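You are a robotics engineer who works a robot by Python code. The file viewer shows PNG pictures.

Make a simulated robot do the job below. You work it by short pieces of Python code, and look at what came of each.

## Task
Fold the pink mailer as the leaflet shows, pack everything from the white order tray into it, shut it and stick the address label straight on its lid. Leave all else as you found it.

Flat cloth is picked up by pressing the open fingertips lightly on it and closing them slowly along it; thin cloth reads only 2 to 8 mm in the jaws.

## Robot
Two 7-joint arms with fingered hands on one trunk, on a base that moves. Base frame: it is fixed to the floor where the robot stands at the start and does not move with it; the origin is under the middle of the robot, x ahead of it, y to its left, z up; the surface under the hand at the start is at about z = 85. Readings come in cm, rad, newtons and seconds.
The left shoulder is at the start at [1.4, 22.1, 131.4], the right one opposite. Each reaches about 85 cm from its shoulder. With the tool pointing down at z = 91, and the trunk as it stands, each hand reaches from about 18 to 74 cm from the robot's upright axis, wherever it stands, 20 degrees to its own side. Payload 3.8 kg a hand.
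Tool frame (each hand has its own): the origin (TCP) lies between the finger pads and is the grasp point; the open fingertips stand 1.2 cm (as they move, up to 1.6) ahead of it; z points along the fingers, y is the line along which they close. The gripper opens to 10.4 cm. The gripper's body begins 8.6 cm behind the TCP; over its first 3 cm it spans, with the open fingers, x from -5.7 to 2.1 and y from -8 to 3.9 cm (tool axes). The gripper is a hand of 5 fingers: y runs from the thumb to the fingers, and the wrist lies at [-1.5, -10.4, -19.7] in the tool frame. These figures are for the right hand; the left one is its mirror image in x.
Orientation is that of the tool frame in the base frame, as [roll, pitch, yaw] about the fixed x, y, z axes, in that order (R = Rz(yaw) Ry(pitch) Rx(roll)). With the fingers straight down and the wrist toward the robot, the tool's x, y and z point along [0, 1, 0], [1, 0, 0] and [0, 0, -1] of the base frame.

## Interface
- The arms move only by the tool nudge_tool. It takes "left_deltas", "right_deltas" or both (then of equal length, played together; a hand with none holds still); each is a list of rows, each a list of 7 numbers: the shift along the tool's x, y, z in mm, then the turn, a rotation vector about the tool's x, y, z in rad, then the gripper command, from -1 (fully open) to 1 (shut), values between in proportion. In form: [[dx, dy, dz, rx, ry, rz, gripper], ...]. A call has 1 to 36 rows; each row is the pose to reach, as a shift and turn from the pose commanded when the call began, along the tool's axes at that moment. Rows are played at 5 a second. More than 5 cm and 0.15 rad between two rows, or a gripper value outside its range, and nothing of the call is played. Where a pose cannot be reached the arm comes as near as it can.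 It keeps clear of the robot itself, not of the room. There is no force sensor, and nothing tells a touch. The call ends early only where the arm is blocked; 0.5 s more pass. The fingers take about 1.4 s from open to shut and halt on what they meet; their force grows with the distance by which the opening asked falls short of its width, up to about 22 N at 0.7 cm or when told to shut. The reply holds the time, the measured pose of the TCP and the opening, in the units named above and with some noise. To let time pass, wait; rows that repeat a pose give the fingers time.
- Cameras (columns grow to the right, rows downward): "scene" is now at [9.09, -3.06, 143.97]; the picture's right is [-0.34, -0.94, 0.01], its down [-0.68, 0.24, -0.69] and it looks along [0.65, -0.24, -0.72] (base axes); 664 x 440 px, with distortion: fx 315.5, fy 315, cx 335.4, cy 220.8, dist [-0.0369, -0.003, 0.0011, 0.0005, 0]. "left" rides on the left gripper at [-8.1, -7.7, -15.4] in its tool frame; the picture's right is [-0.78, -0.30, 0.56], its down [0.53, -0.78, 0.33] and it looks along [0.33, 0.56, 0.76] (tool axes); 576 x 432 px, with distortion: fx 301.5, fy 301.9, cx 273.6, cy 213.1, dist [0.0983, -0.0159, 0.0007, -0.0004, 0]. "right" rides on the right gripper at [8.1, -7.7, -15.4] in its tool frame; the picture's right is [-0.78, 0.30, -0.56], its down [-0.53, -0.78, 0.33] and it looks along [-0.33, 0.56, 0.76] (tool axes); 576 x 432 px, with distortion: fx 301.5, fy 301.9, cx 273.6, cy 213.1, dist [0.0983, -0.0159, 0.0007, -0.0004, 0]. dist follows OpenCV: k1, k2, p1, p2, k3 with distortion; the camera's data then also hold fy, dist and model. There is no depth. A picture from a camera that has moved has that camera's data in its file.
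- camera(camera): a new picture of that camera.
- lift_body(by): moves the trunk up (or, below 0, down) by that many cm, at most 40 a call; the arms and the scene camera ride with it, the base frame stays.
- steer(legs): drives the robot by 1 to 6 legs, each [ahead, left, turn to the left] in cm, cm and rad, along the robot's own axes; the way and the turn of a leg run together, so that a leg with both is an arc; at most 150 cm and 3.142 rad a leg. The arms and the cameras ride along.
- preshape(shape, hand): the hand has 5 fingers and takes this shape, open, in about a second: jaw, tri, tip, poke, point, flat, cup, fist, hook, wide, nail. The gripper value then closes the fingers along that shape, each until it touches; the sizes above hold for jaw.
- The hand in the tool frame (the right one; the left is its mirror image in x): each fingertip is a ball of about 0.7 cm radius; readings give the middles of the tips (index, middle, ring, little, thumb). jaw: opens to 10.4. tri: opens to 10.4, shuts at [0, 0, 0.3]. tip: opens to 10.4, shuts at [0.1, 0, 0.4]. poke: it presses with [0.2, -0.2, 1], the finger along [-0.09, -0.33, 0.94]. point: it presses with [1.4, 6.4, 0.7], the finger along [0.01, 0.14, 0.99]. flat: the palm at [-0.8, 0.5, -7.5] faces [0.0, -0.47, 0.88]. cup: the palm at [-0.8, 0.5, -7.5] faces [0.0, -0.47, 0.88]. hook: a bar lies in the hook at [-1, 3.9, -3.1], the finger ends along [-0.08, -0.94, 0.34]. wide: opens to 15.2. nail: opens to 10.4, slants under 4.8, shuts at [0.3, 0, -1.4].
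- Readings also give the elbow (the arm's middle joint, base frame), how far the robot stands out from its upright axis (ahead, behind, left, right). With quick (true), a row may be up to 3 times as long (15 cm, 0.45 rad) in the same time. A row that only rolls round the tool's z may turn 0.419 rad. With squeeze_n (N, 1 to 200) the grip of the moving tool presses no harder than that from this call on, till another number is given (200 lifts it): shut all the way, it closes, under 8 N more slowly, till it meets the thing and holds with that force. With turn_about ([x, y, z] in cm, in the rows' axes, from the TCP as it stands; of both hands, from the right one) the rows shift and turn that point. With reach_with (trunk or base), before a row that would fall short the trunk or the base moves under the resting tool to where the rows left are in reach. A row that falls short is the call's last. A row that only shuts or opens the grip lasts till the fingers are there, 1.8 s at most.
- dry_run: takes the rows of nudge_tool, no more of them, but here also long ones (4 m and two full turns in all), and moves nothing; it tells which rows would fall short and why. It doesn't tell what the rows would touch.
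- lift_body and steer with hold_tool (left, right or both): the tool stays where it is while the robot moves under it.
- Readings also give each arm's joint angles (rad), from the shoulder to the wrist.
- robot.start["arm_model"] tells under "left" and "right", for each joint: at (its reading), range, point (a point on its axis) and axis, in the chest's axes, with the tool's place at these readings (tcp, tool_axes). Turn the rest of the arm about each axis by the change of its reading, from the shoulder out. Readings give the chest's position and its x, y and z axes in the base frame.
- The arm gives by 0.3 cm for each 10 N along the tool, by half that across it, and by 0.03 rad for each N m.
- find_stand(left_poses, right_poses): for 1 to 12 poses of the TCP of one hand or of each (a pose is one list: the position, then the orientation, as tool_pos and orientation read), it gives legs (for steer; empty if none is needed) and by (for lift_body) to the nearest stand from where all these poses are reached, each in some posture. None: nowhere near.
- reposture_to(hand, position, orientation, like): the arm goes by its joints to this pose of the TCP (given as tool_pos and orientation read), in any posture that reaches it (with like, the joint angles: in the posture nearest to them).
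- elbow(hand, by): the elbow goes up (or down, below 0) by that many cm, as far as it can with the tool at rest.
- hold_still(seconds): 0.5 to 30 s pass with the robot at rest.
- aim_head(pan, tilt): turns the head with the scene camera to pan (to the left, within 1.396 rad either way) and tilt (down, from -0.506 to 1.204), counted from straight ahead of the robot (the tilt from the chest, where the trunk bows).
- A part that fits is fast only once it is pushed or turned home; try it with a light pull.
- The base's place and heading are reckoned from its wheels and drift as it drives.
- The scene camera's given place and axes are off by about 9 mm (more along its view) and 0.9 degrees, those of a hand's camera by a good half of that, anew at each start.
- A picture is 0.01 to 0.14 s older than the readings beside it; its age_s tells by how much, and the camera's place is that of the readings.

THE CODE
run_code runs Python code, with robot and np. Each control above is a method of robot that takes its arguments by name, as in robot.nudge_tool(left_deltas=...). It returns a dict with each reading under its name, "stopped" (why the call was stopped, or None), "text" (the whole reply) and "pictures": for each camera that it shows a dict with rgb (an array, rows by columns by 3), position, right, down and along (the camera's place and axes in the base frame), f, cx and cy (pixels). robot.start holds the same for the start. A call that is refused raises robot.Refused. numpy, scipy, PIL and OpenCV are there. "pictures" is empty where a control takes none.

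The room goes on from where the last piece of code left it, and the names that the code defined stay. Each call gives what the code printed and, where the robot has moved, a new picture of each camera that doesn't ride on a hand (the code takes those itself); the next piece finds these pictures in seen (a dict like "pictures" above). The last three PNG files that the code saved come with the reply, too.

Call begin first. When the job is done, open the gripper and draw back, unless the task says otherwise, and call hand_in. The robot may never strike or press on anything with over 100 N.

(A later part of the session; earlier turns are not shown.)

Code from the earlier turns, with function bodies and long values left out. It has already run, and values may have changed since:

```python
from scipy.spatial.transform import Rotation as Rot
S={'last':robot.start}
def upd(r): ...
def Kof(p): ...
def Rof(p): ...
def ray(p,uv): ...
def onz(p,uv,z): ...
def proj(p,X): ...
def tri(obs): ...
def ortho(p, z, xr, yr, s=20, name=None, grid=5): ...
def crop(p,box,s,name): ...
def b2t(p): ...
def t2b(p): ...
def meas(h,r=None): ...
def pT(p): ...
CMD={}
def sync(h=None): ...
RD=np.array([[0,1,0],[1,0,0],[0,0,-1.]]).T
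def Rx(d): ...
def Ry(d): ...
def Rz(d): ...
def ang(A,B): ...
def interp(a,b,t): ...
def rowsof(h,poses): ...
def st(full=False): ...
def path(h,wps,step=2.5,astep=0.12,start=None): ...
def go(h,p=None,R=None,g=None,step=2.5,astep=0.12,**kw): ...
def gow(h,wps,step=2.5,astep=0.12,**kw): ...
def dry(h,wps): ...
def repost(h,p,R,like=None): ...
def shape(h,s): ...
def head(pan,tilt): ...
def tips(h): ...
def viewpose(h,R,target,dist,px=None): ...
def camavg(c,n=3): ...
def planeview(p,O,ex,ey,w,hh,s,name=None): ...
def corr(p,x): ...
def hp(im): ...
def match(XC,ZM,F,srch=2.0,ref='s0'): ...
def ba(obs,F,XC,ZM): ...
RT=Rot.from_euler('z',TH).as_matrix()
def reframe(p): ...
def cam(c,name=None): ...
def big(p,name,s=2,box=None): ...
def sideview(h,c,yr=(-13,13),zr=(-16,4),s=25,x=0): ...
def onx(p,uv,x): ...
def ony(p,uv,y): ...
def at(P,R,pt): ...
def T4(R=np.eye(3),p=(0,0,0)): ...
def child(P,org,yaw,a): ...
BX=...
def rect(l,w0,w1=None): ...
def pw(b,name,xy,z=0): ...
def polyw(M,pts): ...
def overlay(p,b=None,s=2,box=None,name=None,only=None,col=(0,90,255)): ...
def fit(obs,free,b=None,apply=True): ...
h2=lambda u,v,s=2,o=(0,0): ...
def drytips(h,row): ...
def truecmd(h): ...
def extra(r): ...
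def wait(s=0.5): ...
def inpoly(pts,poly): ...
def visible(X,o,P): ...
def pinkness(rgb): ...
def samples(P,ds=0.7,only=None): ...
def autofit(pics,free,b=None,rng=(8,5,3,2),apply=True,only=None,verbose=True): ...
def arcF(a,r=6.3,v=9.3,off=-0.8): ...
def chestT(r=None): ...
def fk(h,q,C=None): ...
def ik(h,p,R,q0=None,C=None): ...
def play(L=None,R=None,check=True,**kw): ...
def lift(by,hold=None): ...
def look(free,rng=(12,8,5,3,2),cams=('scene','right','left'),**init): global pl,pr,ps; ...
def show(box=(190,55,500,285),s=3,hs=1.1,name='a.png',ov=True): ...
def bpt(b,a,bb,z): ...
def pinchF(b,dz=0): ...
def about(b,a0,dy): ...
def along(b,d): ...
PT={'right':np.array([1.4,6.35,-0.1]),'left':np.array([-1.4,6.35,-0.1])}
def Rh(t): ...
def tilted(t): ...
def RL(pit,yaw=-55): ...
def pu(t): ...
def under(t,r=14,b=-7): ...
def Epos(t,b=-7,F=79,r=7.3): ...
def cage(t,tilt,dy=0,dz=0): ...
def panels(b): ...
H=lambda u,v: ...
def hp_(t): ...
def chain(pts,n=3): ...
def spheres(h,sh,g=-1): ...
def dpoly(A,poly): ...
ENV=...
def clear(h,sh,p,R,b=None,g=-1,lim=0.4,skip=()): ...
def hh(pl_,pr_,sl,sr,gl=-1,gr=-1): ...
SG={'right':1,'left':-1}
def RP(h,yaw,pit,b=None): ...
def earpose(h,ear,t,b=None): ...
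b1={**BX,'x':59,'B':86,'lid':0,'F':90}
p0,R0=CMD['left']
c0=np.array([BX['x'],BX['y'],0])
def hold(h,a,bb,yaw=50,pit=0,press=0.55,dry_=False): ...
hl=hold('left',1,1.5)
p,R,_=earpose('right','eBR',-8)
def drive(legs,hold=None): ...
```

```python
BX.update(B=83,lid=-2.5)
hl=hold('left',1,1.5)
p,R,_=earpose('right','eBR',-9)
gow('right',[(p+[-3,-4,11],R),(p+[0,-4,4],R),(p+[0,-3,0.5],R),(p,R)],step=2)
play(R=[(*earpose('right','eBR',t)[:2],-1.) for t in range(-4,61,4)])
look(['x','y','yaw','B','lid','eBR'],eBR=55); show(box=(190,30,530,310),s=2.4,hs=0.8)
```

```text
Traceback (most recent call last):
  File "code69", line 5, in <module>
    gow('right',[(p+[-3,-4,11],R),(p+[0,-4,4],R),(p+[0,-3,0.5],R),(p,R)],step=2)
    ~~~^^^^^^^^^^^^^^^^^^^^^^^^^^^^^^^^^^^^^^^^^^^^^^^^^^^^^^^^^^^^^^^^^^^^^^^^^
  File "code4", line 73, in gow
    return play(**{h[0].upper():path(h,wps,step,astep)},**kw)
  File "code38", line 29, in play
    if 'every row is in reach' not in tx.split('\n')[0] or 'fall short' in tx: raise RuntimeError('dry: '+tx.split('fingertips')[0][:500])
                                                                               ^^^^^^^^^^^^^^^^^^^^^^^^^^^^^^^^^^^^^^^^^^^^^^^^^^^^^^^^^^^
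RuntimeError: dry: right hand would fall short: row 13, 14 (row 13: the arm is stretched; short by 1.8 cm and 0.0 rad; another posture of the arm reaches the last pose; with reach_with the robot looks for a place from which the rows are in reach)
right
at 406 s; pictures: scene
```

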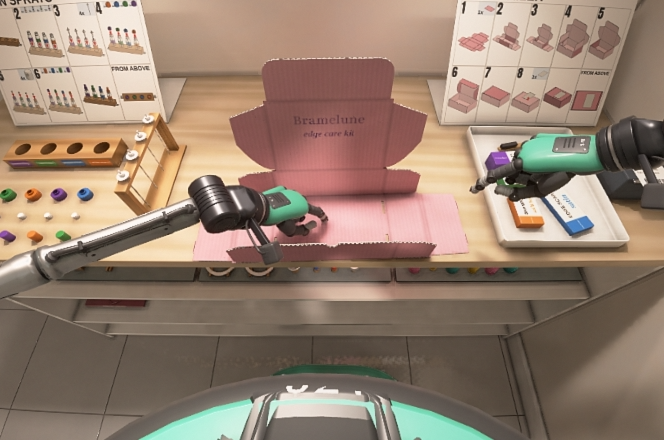

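```python
def earpose(h,ear,t,b=None):
    b=dict(b or BX); b[ear]=t; s=1 if ear in('eFR','eBL') else -1
    if ear[1]=='B':
        hh_=np.interp(t,[0,40,85],[2.8,2.8,5.6]); r=np.interp(t,[0,40,85],[5.8,5.8,4.8]); yaw=np.interp(t,[0,45,85,130],[76,70,35,20]); pit=np.interp(t,[0,40,85],[15,12,-10])
    else:
        hh_=np.interp(t,[0,35,75],[2.8,2.8,5.6]); r=np.interp(t,[0,35,75],[5.8,5.8,4.8]); yaw=np.interp(t,[0,45,130],[30,50,70]); pit=np.interp(t,[0,35,75],[15,12,-10])
    R=RP(h,yaw,pit,b); return at(pw(b,ear,(r,-s*hh_),-0.8),R,PT[h]),R,b
p,R,_=earpose('right','eBR',-13)
wps=[(p+[-2,-5,10],R),(p+[0,-3,4],R),(p+[0,-2.2,2],R),(p,R)]
for w in wps: print(clear('right','point',*w))
gow('right',wps,step=2)
play(R=[(*earpose('right','eBR',t)[:2],-1.) for t in range(-8,61,4)])
look(['x','y','yaw','B','lid','eBR'],eBR=55); show(box=(190,30,530,310),s=2.4,hs=0.8)
```

```text
{}
{}
{}
{}
{'x': 58.11, 'y': 32.69, 'yaw': 1.9, 'B': 95.0, 'lid': -6.1, 'eBR': 52.5} n 783 med 0.53
at 414 s; pictures: scene, a.png
```

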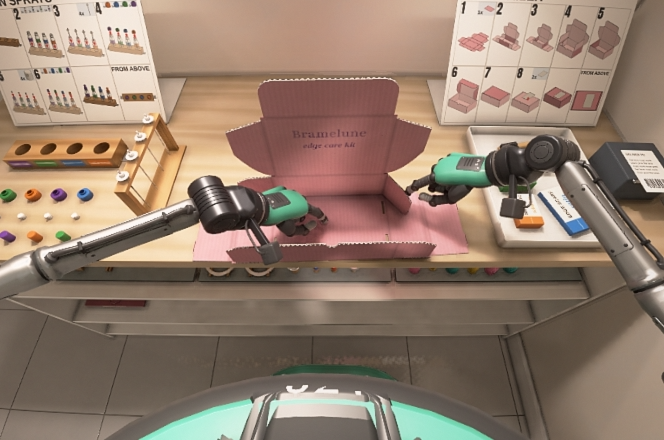

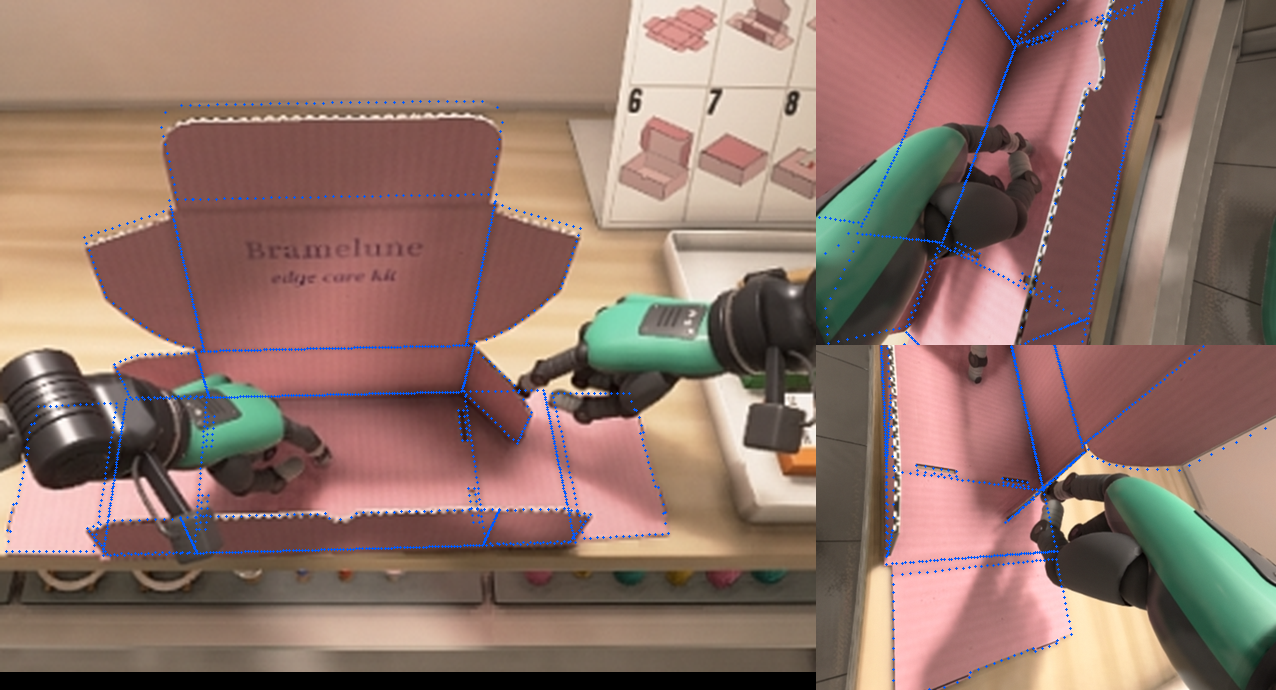

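```python
BX.update(B=89,lid=-1)
play(R=[(*earpose('right','eBR',t)[:2],-1.) for t in range(62,135,4)])
look(['x','y','yaw','B','lid','eBR'],eBR=130); show(box=(190,30,530,310),s=2.4,hs=0.8)
bb={**BX,'B':89}
play(R=[(*earpose('right','eBR',t,bb)[:2],-1.) for t in range(128,79,-6)]); go('right',CMD['right'][0]+[-4,-5,5])
look(['x','y','yaw','B','lid','eBR'],eBR=97); show(box=(190,30,530,310),s=2.4,hs=0.8,name='b.png')
```

```text
{'x': 57.93, 'y': 32.58, 'yaw': 2.1, 'B': 88.5, 'lid': -9.4, 'eBR': 133.1} n 680 med 0.47
{'x': 57.95, 'y': 32.58, 'yaw': 2.3, 'B': 85.9, 'lid': -1.5, 'eBR': 88.6} n 827 med 0.51
at 422 s; pictures: scene, a.png, b.png
```

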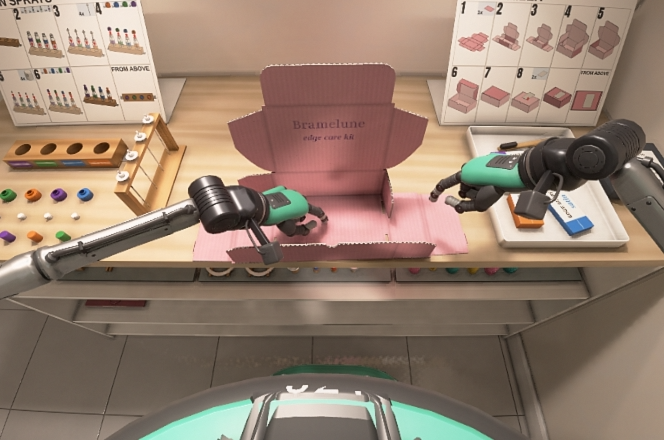

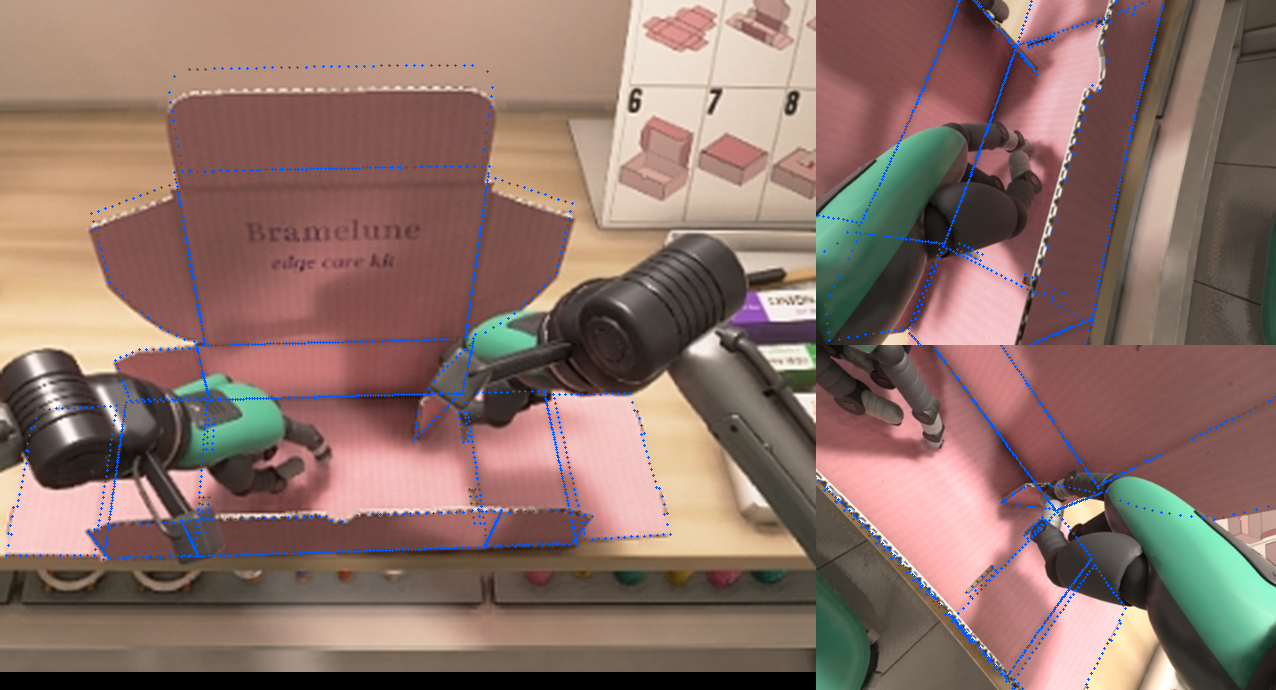

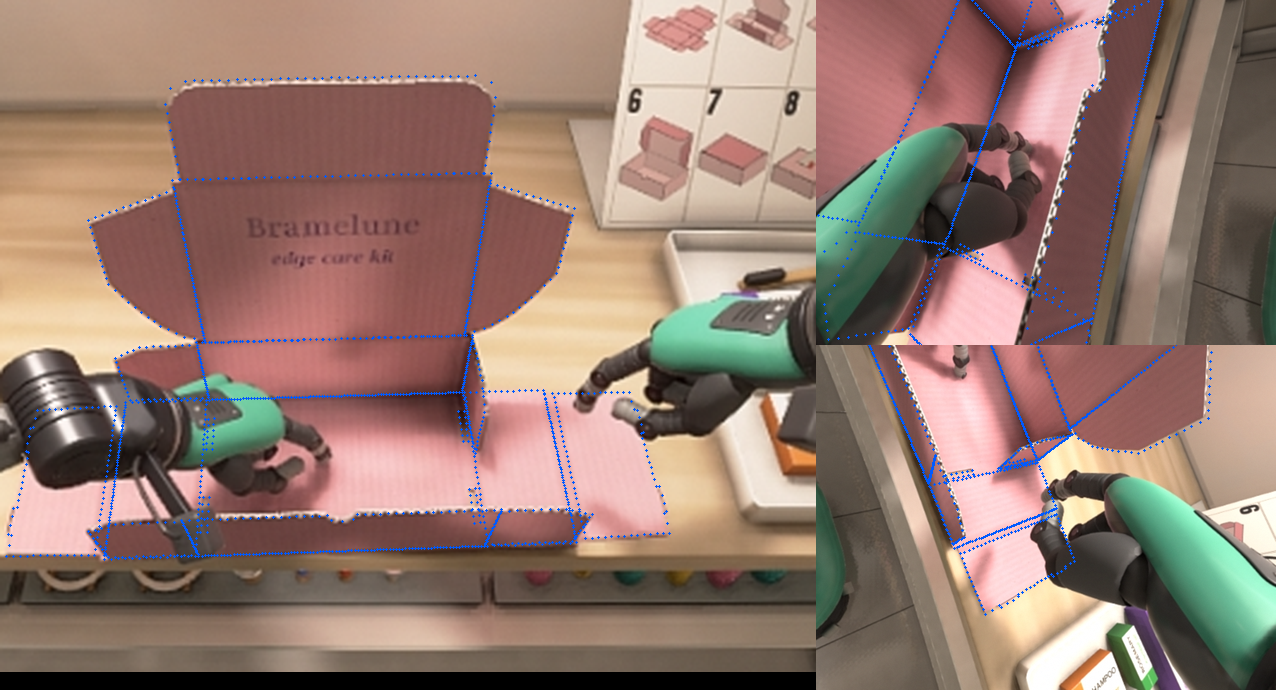

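```python
bb={**BX,'B':88}
p,R,_=earpose('right','eBR',80,bb); gow('right',[(p+[0,-1,2],R),(p,R)])
play(R=[(*earpose('right','eBR',t,bb)[:2],-1.) for t in list(range(86,141,6))+[143,144,144]+list(range(136,82,-8))]); go('right',CMD['right'][0]+[-4,-5,5])
look(['x','y','yaw','B','lid','eBR'],eBR=95)
BX['F']=88
p,R,_=earpose('right','eFR',-12)
wps=[(p+[0,-2,10],R),(p+[-1,-1,2],R),(p,R)]
for w in wps: print(clear('right','point',*w))
gow('right',wps,step=2)
play(R=[(*earpose('right','eFR',t)[:2],-1.) for t in range(-8,57,4)])
look(['x','y','yaw','F','eFR'],eFR=50,F=92); show(box=(190,30,530,310),s=2.4,hs=0.8)
```

```text
{'x': 57.98, 'y': 32.75, 'yaw': 2.4, 'B': 84.6, 'lid': -6.2, 'eBR': 96.1} n 829 med 0.52
{}
{}
{}
{'x': 57.82, 'y': 32.58, 'yaw': 1.7, 'F': 88.6, 'eFR': 57.6} n 777 med 0.46
at 435 s; pictures: scene, a.png
```

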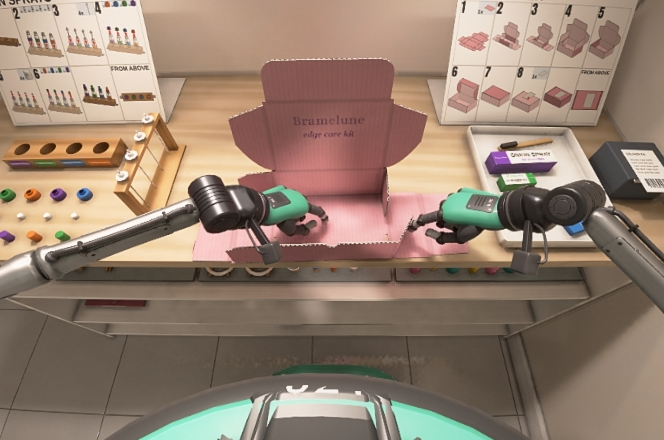

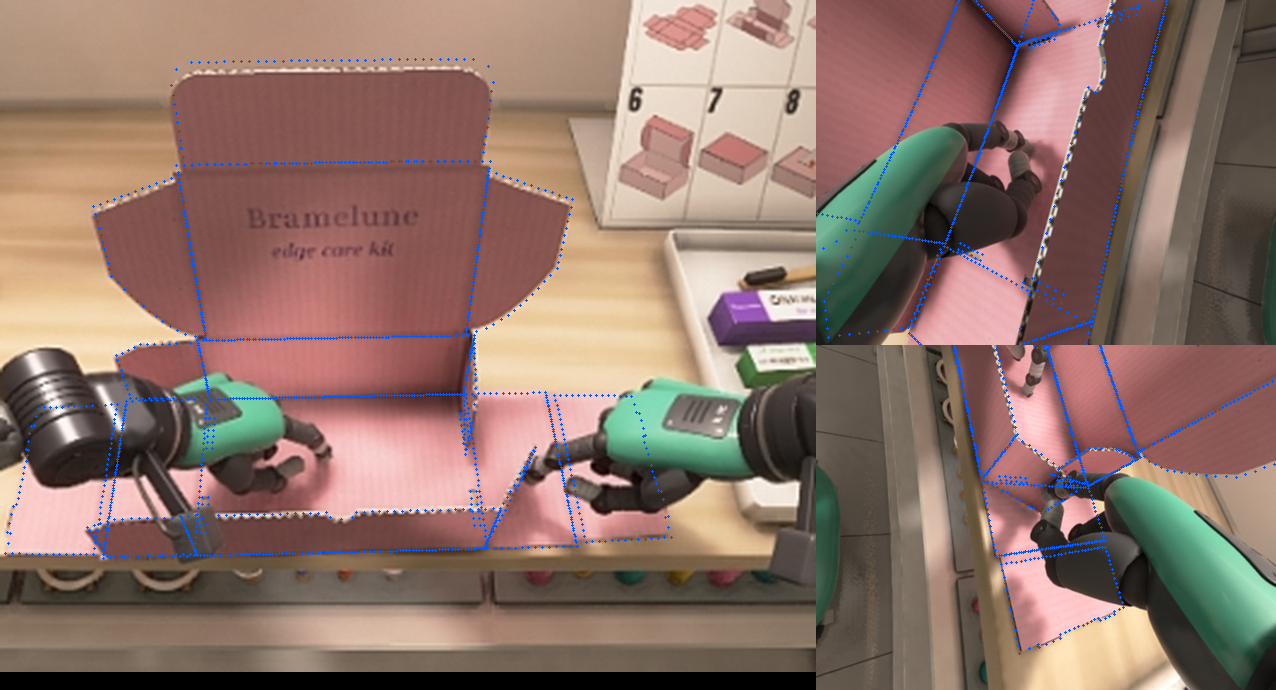

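```python
bb={**BX,'F':88}
print([clear('right','point',*earpose('right','eFR',t,bb),skip=[('tip','eFR')]) for t in (90,120,144)], hh(hl,earpose('right','eFR',144,bb)[:2],'point','point'))
play(R=[(*earpose('right','eFR',t,bb)[:2],-1.) for t in list(range(60,141,5))+[143,144,144]])
look(['x','y','yaw','F','eFR'],eFR=140)
play(R=[(*earpose('right','eFR',t,bb)[:2],-1.) for t in list(range(136,82,-8))]); go('right',CMD['right'][0]+[-2,-5,5])
look(['x','y','yaw','F','eFR','eBR','B'],eFR=95,lid=-2); show(box=(190,30,530,310),s=2.4,hs=0.8)
```

```text
[{'index/eFR': 0.0}, {'index/eFR': 0.1}, {'index/eFR': 0.1}] 10.22119598180349
{'x': 57.91, 'y': 32.47, 'yaw': 2.2, 'F': 81.8, 'eFR': 138.4} n 814 med 0.66
{'x': 57.9, 'y': 32.64, 'yaw': 1.7, 'F': 80.5, 'eFR': 93.4, 'eBR': 96.4, 'B': 82.9} n 889 med 0.50
at 443 s; pictures: scene, a.png
```

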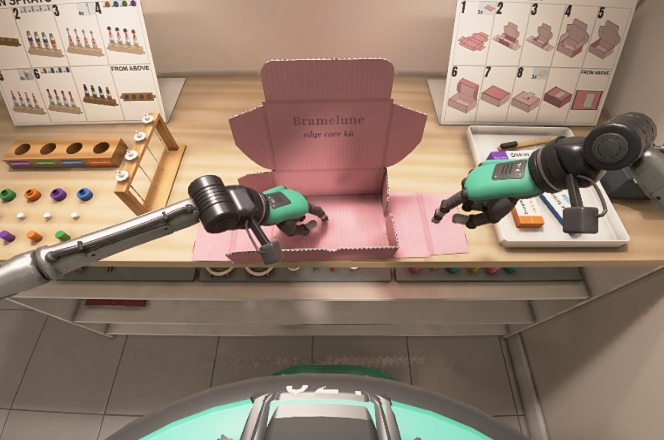

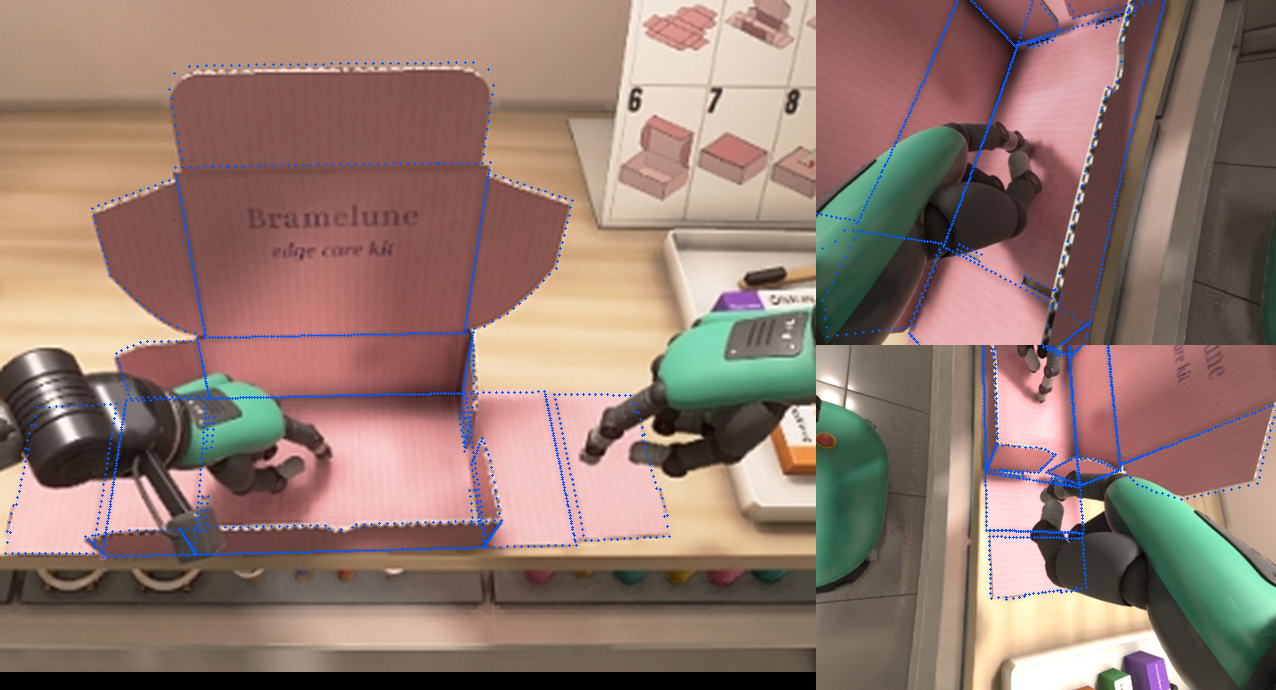

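```python
def earpose(h,ear,t,b=None):
    b=dict(b or BX); b[ear]=t; s=1 if ear in('eFR','eBL') else -1
    if ear[1]=='B':
        hh_=np.interp(t,[0,40,85],[3.3,3.3,5.6]); r=np.interp(t,[0,40,85],[5.9,5.8,4.8]); yaw=np.interp(t,[0,45,85,130],[76,70,35,20]); pit=np.interp(t,[0,40,85],[5,5,-10])
    else:
        hh_=np.interp(t,[0,35,75],[2.8,2.8,5.6]); r=np.interp(t,[0,35,75],[5.8,5.8,4.8]); yaw=np.interp(t,[0,45,130],[30,50,70]); pit=np.interp(t,[0,35,75],[15,10,-10])
    R=RP(h,yaw,pit,b); return at(pw(b,ear,(r,-s*hh_),-0.8),R,PT[h]),R,b
gow('left',[(hl[0]+[0,0,3],),(hl[0]+[-3,6,12],),((52,56,103),)])
hr=hold('right',1,-0.5)
look(['x','y','yaw','F','B'])
p,R,_=earpose('left','eBL',-13)
wps=[(p+[-2,4,11],R),(p+[0,2.6,4],R),(p+[0,2.0,2],R),(p,R)]
for w in wps: print(clear('left','point',*w,lim=1.5))
for t in (0,30,60,90,144): print(t,clear('left','point',*earpose('left','eBL',t),skip=[('tip','eBL')],lim=1.0), round(hh(earpose('left','eBL',t)[:2],hr,'point','point'),1))
print(dry('left',wps)[:200])
```

```text
hold clearance {'fingers/eBR': 0.4}
{'x': 58.38, 'y': 32.64, 'yaw': 2.6, 'F': 76.7, 'B': 86.4} n 994 med 0.66
{}
{}
{'tip/eBL': 1.3, 'index/eBL': 1.5, 'wrist/rack': 1.0}
{'tip/eBL': 1.3, 'index/eBL': 1.0, 'thumb/eBL': 1.1, 'wrist/rack': 0.4}
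0 {'index/eBL': -0.2, 'wrist/rack': 0.2} 18.4
30 {'index/eBL': 0.1, 'wrist/rack': 0.9} 17.0
60 {'index/eBL': 0.1} 14.7
90 {'index/eBL': 0.0} 12.4
144 {'index/eBL': 0.1} 8.9
every row is in reach
left fingertips at the last pose, as now bent (base frame): [[81.1, 22.6, 88.2], [84.1, 29.8, 93.4], [85.6, 30.0, 93.7], [86.8, 29.9, 94.2], [81.0, 26.0, 90.6]]
at 450 s; pictures: scene
```

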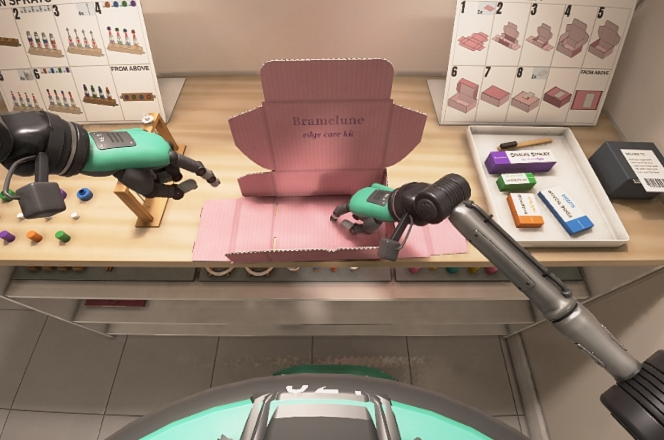

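```python
ENV['rack']=((57.3,70.3,85),(81.5,75,98.5)); ENV['rackfoot']=((57.3,68,85),(81.5,75,86.5))
BX.update(x=58.0,B=83.5,F=80.5,yaw=2.0)
p,R,_=earpose('left','eBL',-13)
wps=[(p+[-2,4,11],R),(p+[0,2.6,4],R),(p+[0,2.0,2],R),(p,R)]
gow('left',wps,step=2)
play(L=[(*earpose('left','eBL',t)[:2],-1.) for t in range(-8,61,4)])
look(['x','y','yaw','B','eBL'],eBL=55,B=90); show(box=(130,30,470,310),s=2.4,hs=0.8)
```

```text
{'x': 58.13, 'y': 32.73, 'yaw': 2.2, 'B': 93.4, 'eBL': 58.0} n 797 med 0.48
at 458 s; pictures: scene, a.png
```

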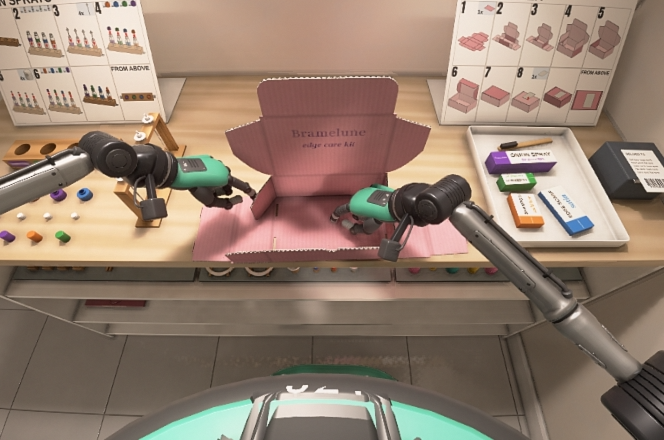

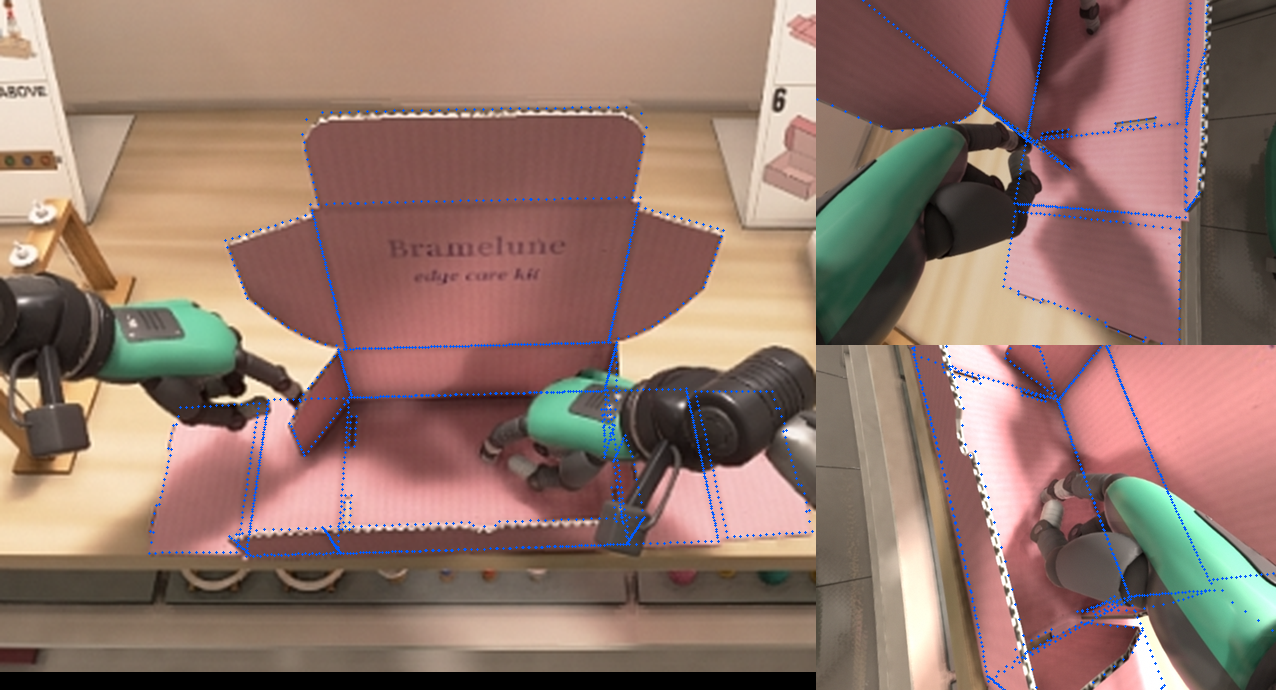

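```python
bb={**BX,'B':88}
play(L=[(*earpose('left','eBL',t,bb)[:2],-1.) for t in list(range(62,141,5))+[143,144,144]+list(range(136,82,-8))]); go('left',CMD['left'][0]+[-4,5,5])
look(['x','y','yaw','B','F','eBL'],eBL=95,B=84,F=78)
bb={**BX,'F':82}
p,R,_=earpose('left','eFL',-14,bb)
wps=[(p+[0,2,10],R),(p+[-1,1,2],R),(p,R)]
for w in wps: print(clear('left','point',*w))
gow('left',wps,step=2)
play(L=[(*earpose('left','eFL',t,{**BX,'F':np.interp(t,[0,40],[82,88])})[:2],-1.) for t in range(-8,57,4)])
look(['x','y','yaw','F','eFL'],eFL=55,F=88); show(box=(130,30,470,310),s=2.4,hs=0.8)
```

```text
{'x': 58.04, 'y': 32.83, 'yaw': 2.0, 'B': 82.5, 'F': 79.1, 'eBL': 93.4} n 868 med 0.55
{}
{}
{}
Traceback (most recent call last):
  File "code76", line 9, in <module>
    gow('left',wps,step=2)
    ~~~^^^^^^^^^^^^^^^^^^^
  File "code4", line 73, in gow
    return play(**{h[0].upper():path(h,wps,step,astep)},**kw)
  File "code38", line 29, in play
    if 'every row is in reach' not in tx.split('\n')[0] or 'fall short' in tx: raise RuntimeError('dry: '+tx.split('fingertips')[0][:500])
                                                                               ^^^^^^^^^^^^^^^^^^^^^^^^^^^^^^^^^^^^^^^^^^^^^^^^^^^^^^^^^^^
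RuntimeError: dry: left hand would fall short: row 4, 5, 6 (row 4: joint 4 at its end (1 is at the shoulder); short by 1.1 cm and 0.052 rad; another posture of the arm reaches the last pose; with reach_with the robot looks for a place from which the rows are in reach)
left
at 465 s; pictures: scene
```

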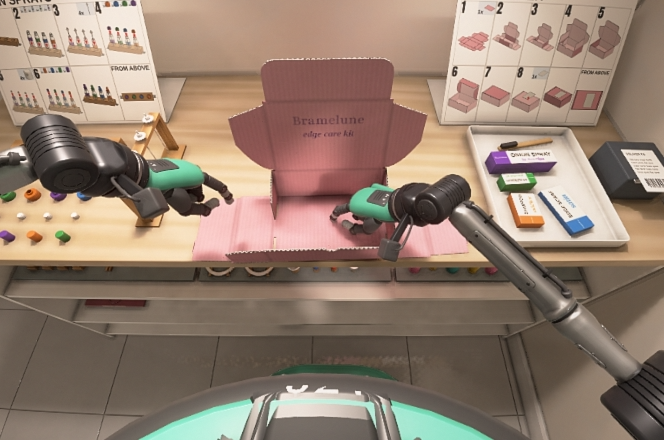

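```python
p,R,_=earpose('left','eFL',-14,bb)
R2=RP('left',50,10)
T0=p+R@PT['left']
wps=[(at(T0+[4,6,6],R2,PT['left']),R2),(at(T0+[0,4,2],R2,PT['left']),R2),(p,R)]
for q in path('left',wps,1.5): 
    c=clear('left','point',q[0],q[1]); 
    if c: print(c)
gow('left',wps,step=2)
play(L=[(*earpose('left','eFL',t,{**BX,'F':np.interp(t,[0,40],[82,88])})[:2],-1.) for t in range(-8,57,4)])
look(['x','y','yaw','F','eFL'],eFL=55,F=88); show(box=(130,30,470,310),s=2.4,hs=0.8)
```

```text
Traceback (most recent call last):
  File "code77", line 10, in <module>
    play(L=[(*earpose('left','eFL',t,{**BX,'F':np.interp(t,[0,40],[82,88])})[:2],-1.) for t in range(-8,57,4)])
    ~~~~^^^^^^^^^^^^^^^^^^^^^^^^^^^^^^^^^^^^^^^^^^^^^^^^^^^^^^^^^^^^^^^^^^^^^^^^^^^^^^^^^^^^^^^^^^^^^^^^^^^^^^^
  File "code38", line 29, in play
    if 'every row is in reach' not in tx.split('\n')[0] or 'fall short' in tx: raise RuntimeError('dry: '+tx.split('fingertips')[0][:500])
                                                                               ^^^^^^^^^^^^^^^^^^^^^^^^^^^^^^^^^^^^^^^^^^^^^^^^^^^^^^^^^^^
RuntimeError: dry: left hand would fall short: row 13, 14, 15, 16, 17 (row 13: joint 3, 5 at its end (1 is at the shoulder); short by 0.3 cm and 0.017 rad; another posture of the arm reaches the last pose; with reach_with the robot looks for a place from which the rows are in reach)
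left
at 469 s; pictures: scene
```

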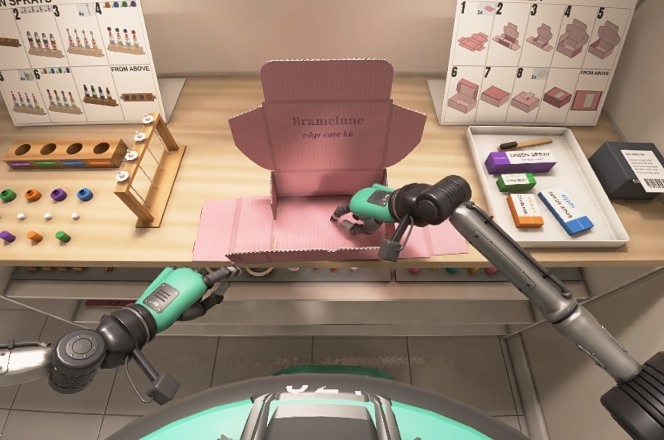

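```python
st(True)
q,e=ik('left',*CMD['left'],q0=[0.1,0.7,0.0,2.2,0.6,-1.4,0.2]); print(q,e,fk('left',q)[2][3])
```

```text
left [42.53 53.53 85.82] err [ 0.06  0.04 -0.06] angerr 0.003 w 9.62 point elb [ 21.76  83.7  125.61]
   q [0.923, 1.457, -2.082, 2.278, 2.29, 0.604, -1.239] z [ 0.23 -0.12 -0.97] y [ 0.85 -0.45  0.26]
right [56.13 26.41 85.69] err [0.05 0.09 0.44] angerr 0.021 w 0.0 point elb [ 24.12  -2.71 105.44]
   q [0.218, 0.529, -0.654, 1.829, 0.7, -1.0, -0.264] z [ 0.01  0.01 -1.  ] y [0.62 0.78 0.02]
chest [ 13.08  32.98 130.37] [0.9275, -0.3735, -0.0184] base [15.72 32.83  0.  ] -0.01419999999999999 [-37.4, 8.3] [46.9, 33.7, 57.7, 43.0] t 469.0
[-0.9   0.81 -0.01  2.28  0.32 -0.32  0.18] 0.0006869937708166133 [  3.47  76.42 115.82]
at 469 s; pictures: none, as the robot has not moved
```

```python
def elbow(h,by):
    r=upd(robot.elbow(hand=h,by=by)); print(extra(r),r['stopped'],r[h+'_joint angles']); CMD[h]=truecmd(h)
elbow('left',-14)
play(L=[(*earpose('left','eFL',t,{**BX,'F':np.interp(t,[0,40],[82,88])})[:2],-1.) for t in range(-8,57,4)])
look(['x','y','yaw','F','eFL'],eFL=55,F=88); show(box=(130,30,470,310),s=2.4,hs=0.8); st(True)
```

```text
['left hand out of reach, approached as far as the arm can: row 1'] None [-0.817, 1.23, -0.23, 2.285, 2.59, 0.374, -1.805]
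Traceback (most recent call last):
  File "code79", line 5, in <module>
    play(L=[(*earpose('left','eFL',t,{**BX,'F':np.interp(t,[0,40],[82,88])})[:2],-1.) for t in range(-8,57,4)])
    ~~~~^^^^^^^^^^^^^^^^^^^^^^^^^^^^^^^^^^^^^^^^^^^^^^^^^^^^^^^^^^^^^^^^^^^^^^^^^^^^^^^^^^^^^^^^^^^^^^^^^^^^^^^
  File "code38", line 29, in play
    if 'every row is in reach' not in tx.split('\n')[0] or 'fall short' in tx: raise RuntimeError('dry: '+tx.split('fingertips')[0][:500])
                                                                               ^^^^^^^^^^^^^^^^^^^^^^^^^^^^^^^^^^^^^^^^^^^^^^^^^^^^^^^^^^^
RuntimeError: dry: left hand would fall short: row 13, 14, 15, 16, 17 (row 13: joint 3, 5 at its end (1 is at the shoulder); short by 0.3 cm and 0.017 rad; another posture of the arm reaches the last pose; with reach_with the robot looks for a place from which the rows are in reach)
left
at 472 s; pictures: scene
```

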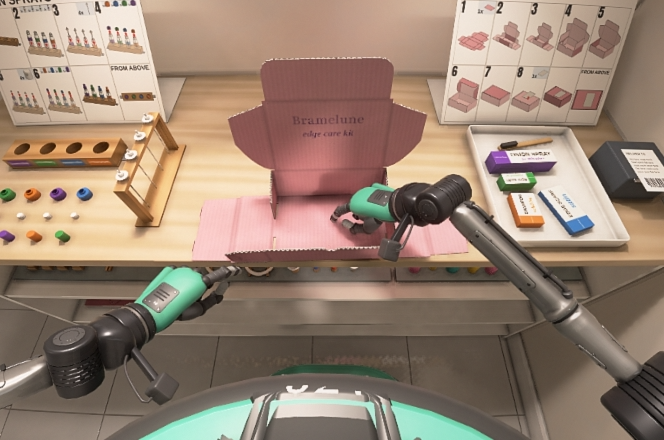

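```python
go('left',CMD['left'][0]+[-2,6,7],RP('left',40,15))
Rn=RP('left',50,5); pn=np.array([47,58,97.])
q,e=ik('left',pn,Rn,q0=[0.0,0.8,-0.2,2.2,0.6,-1.2,0.2]); print(q,e)
q0=np.array(S['last']['left_joint angles'])
for t in np.linspace(0,1,6): 
    a,B_,_=fk('left',q0+(q-q0)*t); print(a,clear('left','point',a,B_,lim=3))
```

```text
[-0.53  0.66  0.37  2.33  1.19 -1.21 -0.62] 0.0005498799350401022
[40.26 59.15 92.79] {}
[40.71 50.81 92.79] {}
[42.8  46.6  94.57] {}
[45.82 46.86 96.46] {}
[48.   51.19 97.48] {}
[47. 58. 97.] {}
at 474 s; pictures: scene
```

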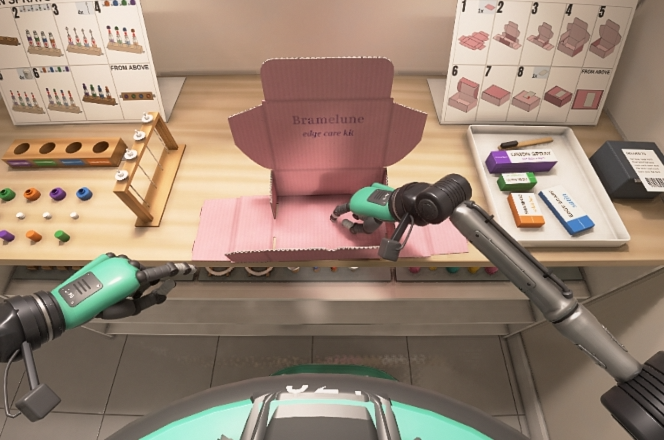

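```python
repost('left',pn,Rn,like=q); CMD['left']=truecmd('left'); print(S['last']['left_joint angles'])
def earpose(h,ear,t,b=None):
    b=dict(b or BX); b[ear]=t; s=1 if ear in('eFR','eBL') else -1
    hh_=np.interp(t,[0,35,75],[3.8,3.8,5.6]); r=np.interp(t,[0,35,75],[5.9,5.8,4.8]); yaw=np.interp(t,[0,45,130],[40,50,70]); pit=np.interp(t,[0,35,75],[5,3,-10])
    R=RP(h,yaw,pit,b); return at(pw(b,ear,(r,-s*hh_),-0.8),R,PT[h]),R,b
p,R,_=earpose('left','eFL',-14,bb)
wps=[(p+[0,4,4],R),(p+[0,2.5,1.5],R),(p,R)]
print([c for c in (clear('left','point',q[0],q[1]) for q in path('left',wps,1.5)) if c])
gow('left',wps,step=2)
play(L=[(*earpose('left','eFL',t,{**BX,'F':np.interp(t,[0,40],[82,88])})[:2],-1.) for t in range(-8,57,4)])
look(['x','y','yaw','F','eFL'],eFL=55,F=88); show(box=(130,30,470,310),s=2.4,hs=0.8); st(True)
```

```text
[-0.543, 0.665, 0.361, 2.335, 1.178, -1.197, -0.614]
[]
{'x': 57.92, 'y': 32.7, 'yaw': 1.7, 'F': 89.9, 'eFL': 53.5} n 678 med 0.52
left [50.67 53.54 90.36] err [ 0.04 -0.04  0.01] angerr 0.003 w 9.62 point elb [ 14.94  71.13 105.89]
   q [-0.216, 0.599, -0.042, 2.131, 0.873, -1.278, -0.534] z [-0.04  0.05 -1.  ] y [ 0.64 -0.77 -0.07]
right [56.14 26.49 85.73] err [-0.02  0.06  0.02] angerr 0.000 w 9.59 point elb [ 23.95  -2.14 105.14]
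   q [0.218, 0.527, -0.656, 1.829, 0.698, -1.0, -0.264] z [ 0.01  0.01 -1.  ] y [0.62 0.78 0.02]
chest [ 13.11  33.1  130.4 ] [0.9275, -0.3734, -0.0184] base [15.72 32.83  0.  ] -0.01419999999999999 [-37.4, 8.3] [46.9, 33.7, 45.8, 43.0] t 483.7
at 484 s; pictures: scene, a.png
```

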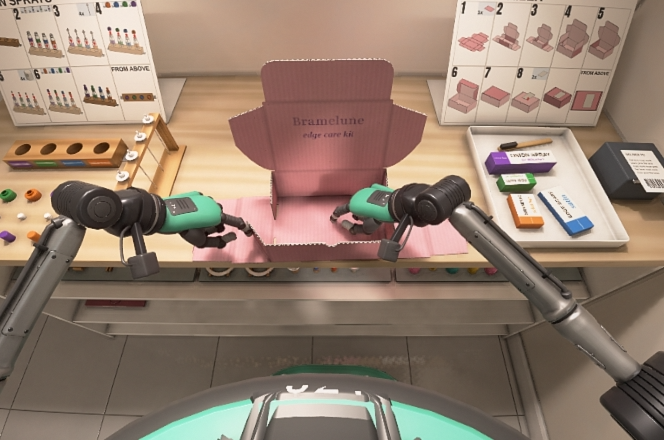

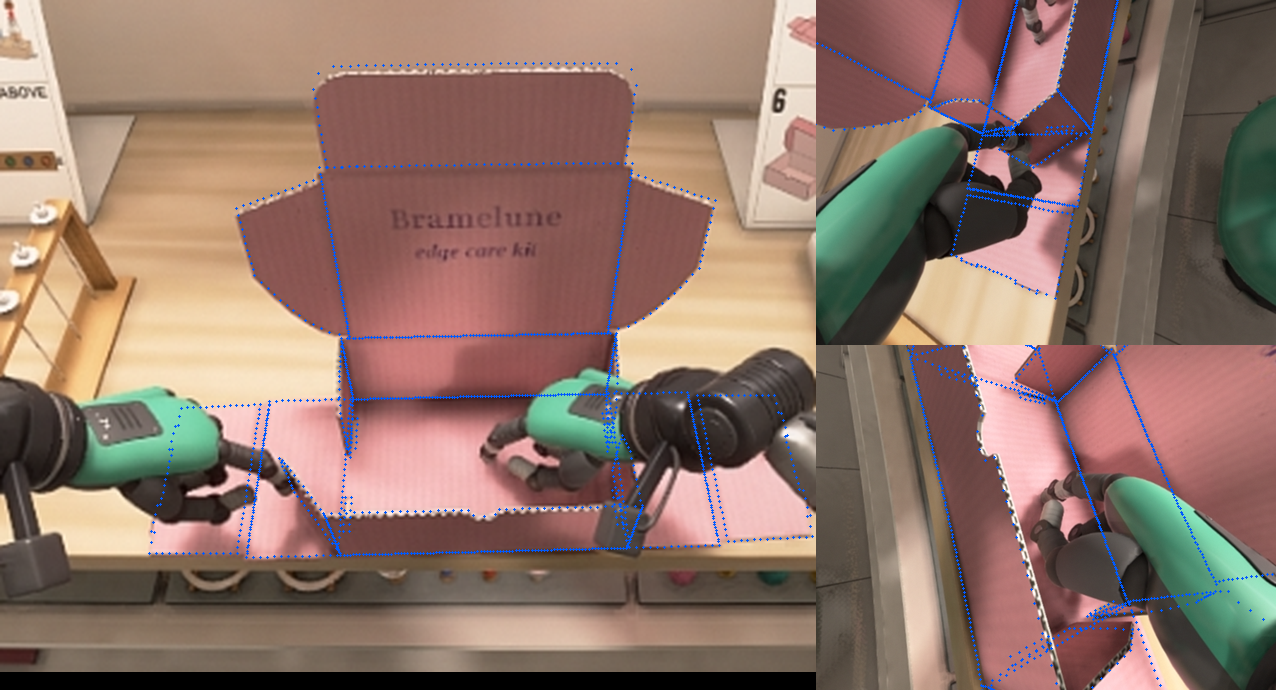

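```python
CMD['right']=truecmd('right')
def repost(h,p,R,like=None):
    kw={} if like is None else {'like':list(map(float,like))}
    r=upd(robot.reposture_to(hand=h,position=list(map(float,t2b(p))),orientation=list(map(float,Rot.from_matrix(RT@R).as_euler('xyz'))),**kw))
    CMD[h]=truecmd(h); print(extra(r),r['stopped'])
bb={**BX,'F':87}
play(L=[(*earpose('left','eFL',t,bb)[:2],-1.) for t in list(range(60,141,5))+[144,147,147]+list(range(138,82,-8))]); go('left',CMD['left'][0]+[0,8,5])
gow('right',[(hr[0]+[0,0,3],),(hr[0]+[-1,-2,11],),((52,10,101),)])
look(['x','y','yaw','F','B','eFL','eFR','eBL','eBR'],eFL=95,F=82); show(box=(170,30,510,310),s=2.4,hs=0.8)
```

```text
{'x': 57.99, 'y': 32.62, 'yaw': 2.1, 'F': 77.7, 'B': 83.8, 'eFL': 91.8, 'eFR': 92.9, 'eBL': 91.9, 'eBR': 95.4} n 1433 med 0.51
at 495 s; pictures: scene, a.png
```

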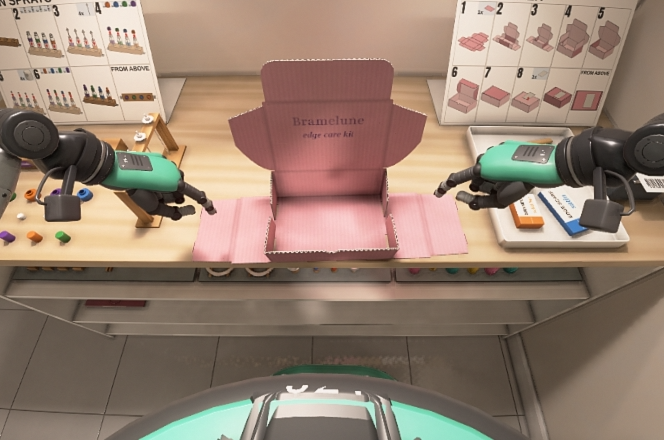

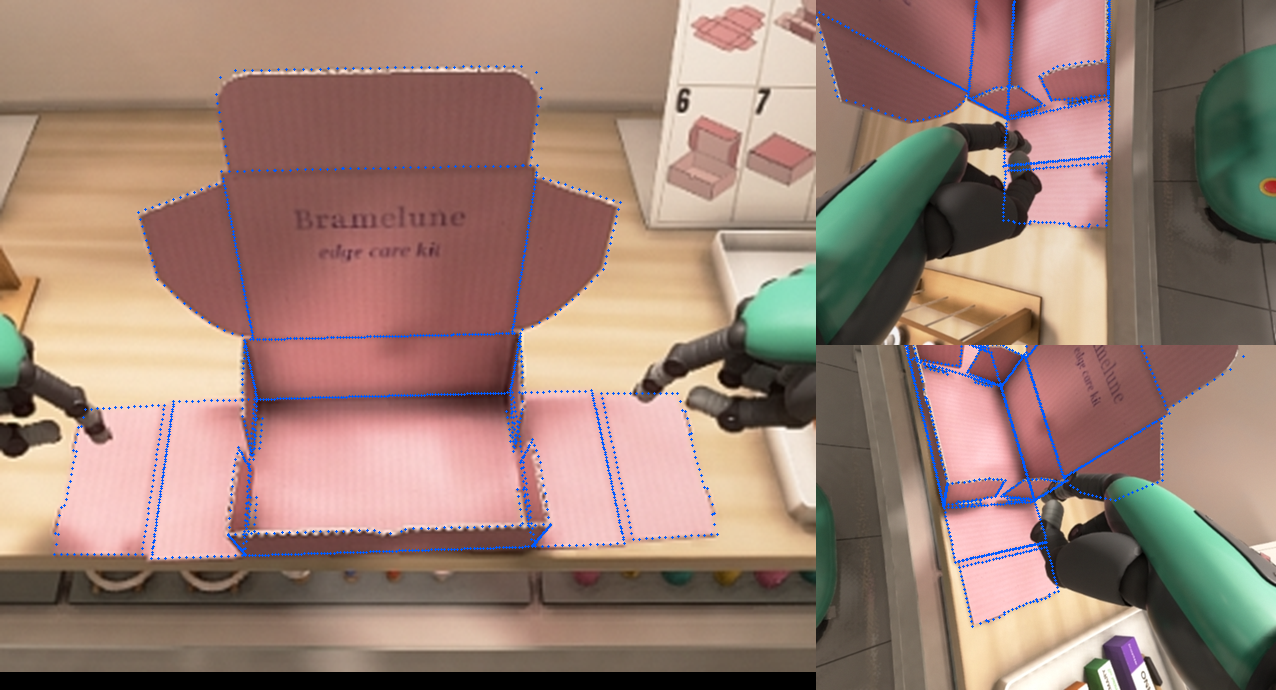

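```python
go('left',(52,48,102),RP('left',20,0)); shape('left','jaw'); wait(1); go('left',g=0)
p=pw(BX,'F',(5.3,-1.5)); R=Rz(BX['yaw'])@RD
gow('left',[(p+[0,3,7],R),(p+[0,0,4],R),(p,R)],step=2); 
p=pw({**BX,'F':89},'F',(5.3,-1.5)); go('left',p,R,0.6,step=0.4); go('left',g=1); wait()
c0=np.array([BX['x'],BX['y'],0]); dy=-BX['yaw']
go('left',np.array([54.3,32.3,0])+Rz(dy)@(p-c0),Rz(dy)@R,step=0.6)
go('left',g=0.2); wait(); gow('left',[(CMD['left'][0]+[0,0,4],),((52,46,102),RP('left',40,0))]); shape('left','point'); wait(1)
look(['x','y','yaw','F','B'],x=54.3,y=32.3,yaw=0,F=86); show(box=(170,30,510,310),s=2.4,hs=0.8); print(S['last']['left_joint angles'])
```

```text
{'x': 54.39, 'y': 32.82, 'yaw': 4.7, 'F': 87.2, 'B': 84.6} n 1635 med 0.51
[0.061, 0.625, -0.241, 2.388, 0.698, -1.475, 0.061]
at 515 s; pictures: scene, a.png
```

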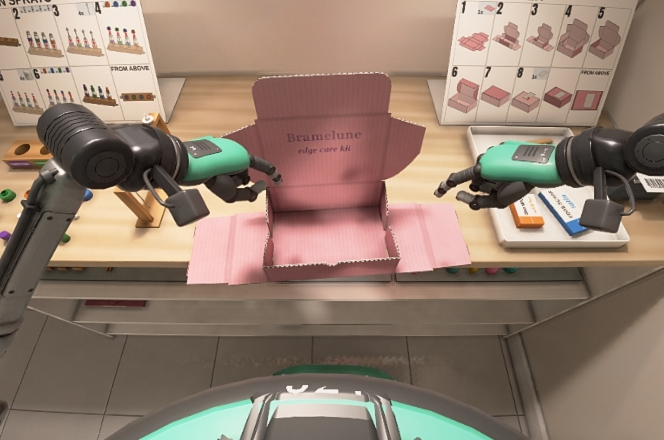

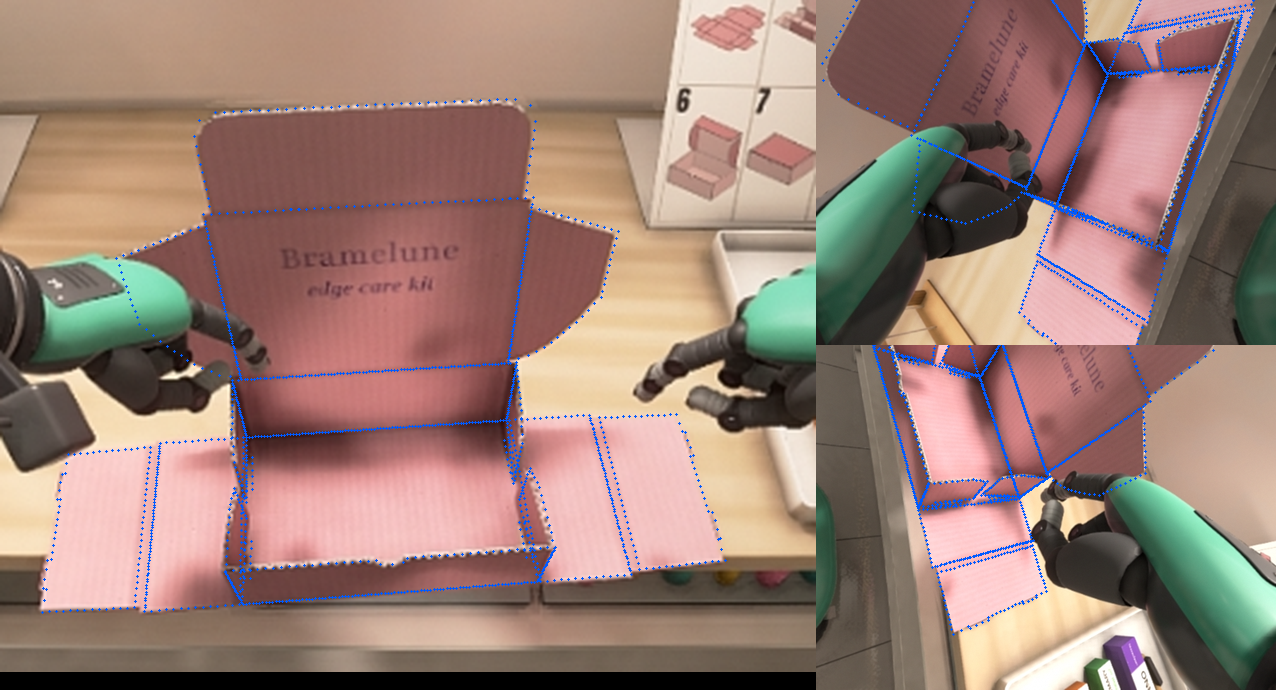

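```python
def sidepose(h,t,b=None,a0=-5.9):
    k='L' if h=='left' else 'R'; b=dict(b or BX); b['s'+k]=t; s=SG[h]
    a=np.interp(t,[12,40],[a0,-0.5]); r=np.interp(t,[0,40],[5.8,5.5])
    yaw=np.interp(t,[10,50],[60,80]); pit=np.interp(t,[0,30,90],[42,38,15])
    R=RP(h,yaw,pit,b); return at(pw(b,'i'+k,(r,s*a),-0.8),R,PT[h]),R,b
q=None
for t in [-6,0,10,20,30,45,60,75,90]:
    p,R,b=sidepose('left',t); q,e=ik('left',p,R,q); print(t,p+R@PT['left'],clear('left','point',p,R,b,skip=[('tip','iL')]),q,round(e,2))
```

```text
-6 [46.4  57.73 82.9 ] {'index/iL': -0.7} [-0.38  0.44  0.26  1.27  2.1  -1.3  -2.08] 0.0
0 [46.39 57.89 84.35] {'index/iL': -0.7} [-0.42  0.45  0.28  1.33  2.11 -1.29 -2.04] 0.0
10 [46.4  57.75 86.76] {'index/iL': -0.7} [-0.49  0.47  0.31  1.48  2.1  -1.24 -1.96] 0.0
20 [47.98 57.32 89.1 ] {'index/iL': -0.5} [-0.44  0.55  0.28  1.51  2.07 -1.26 -1.87] 0.0
30 [49.99 56.53 91.29] {'index/iL': -0.3} [-0.35  0.62  0.23  1.52  2.05 -1.29 -1.78] 0.0
45 [52.08 54.63 94.2 ] {'index/iL': -0.1} [-0.22  0.72  0.13  1.58  1.97 -1.31 -1.63] 0.0
60 [52.3  51.95 96.53] {'index/iL': 0.1} [-0.2   0.79  0.09  1.74  1.89 -1.26 -1.45] 0.0
75 [52.56 48.76 98.08] {'index/iL': 0.3} [-0.17  0.84  0.03  1.9   1.76 -1.19 -1.25] 0.0
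90 [52.85 45.28 98.75] {} [-0.07  0.86 -0.08  2.    1.6  -1.17 -1.03] 0.0
at 515 s; pictures: none, as the robot has not moved
```

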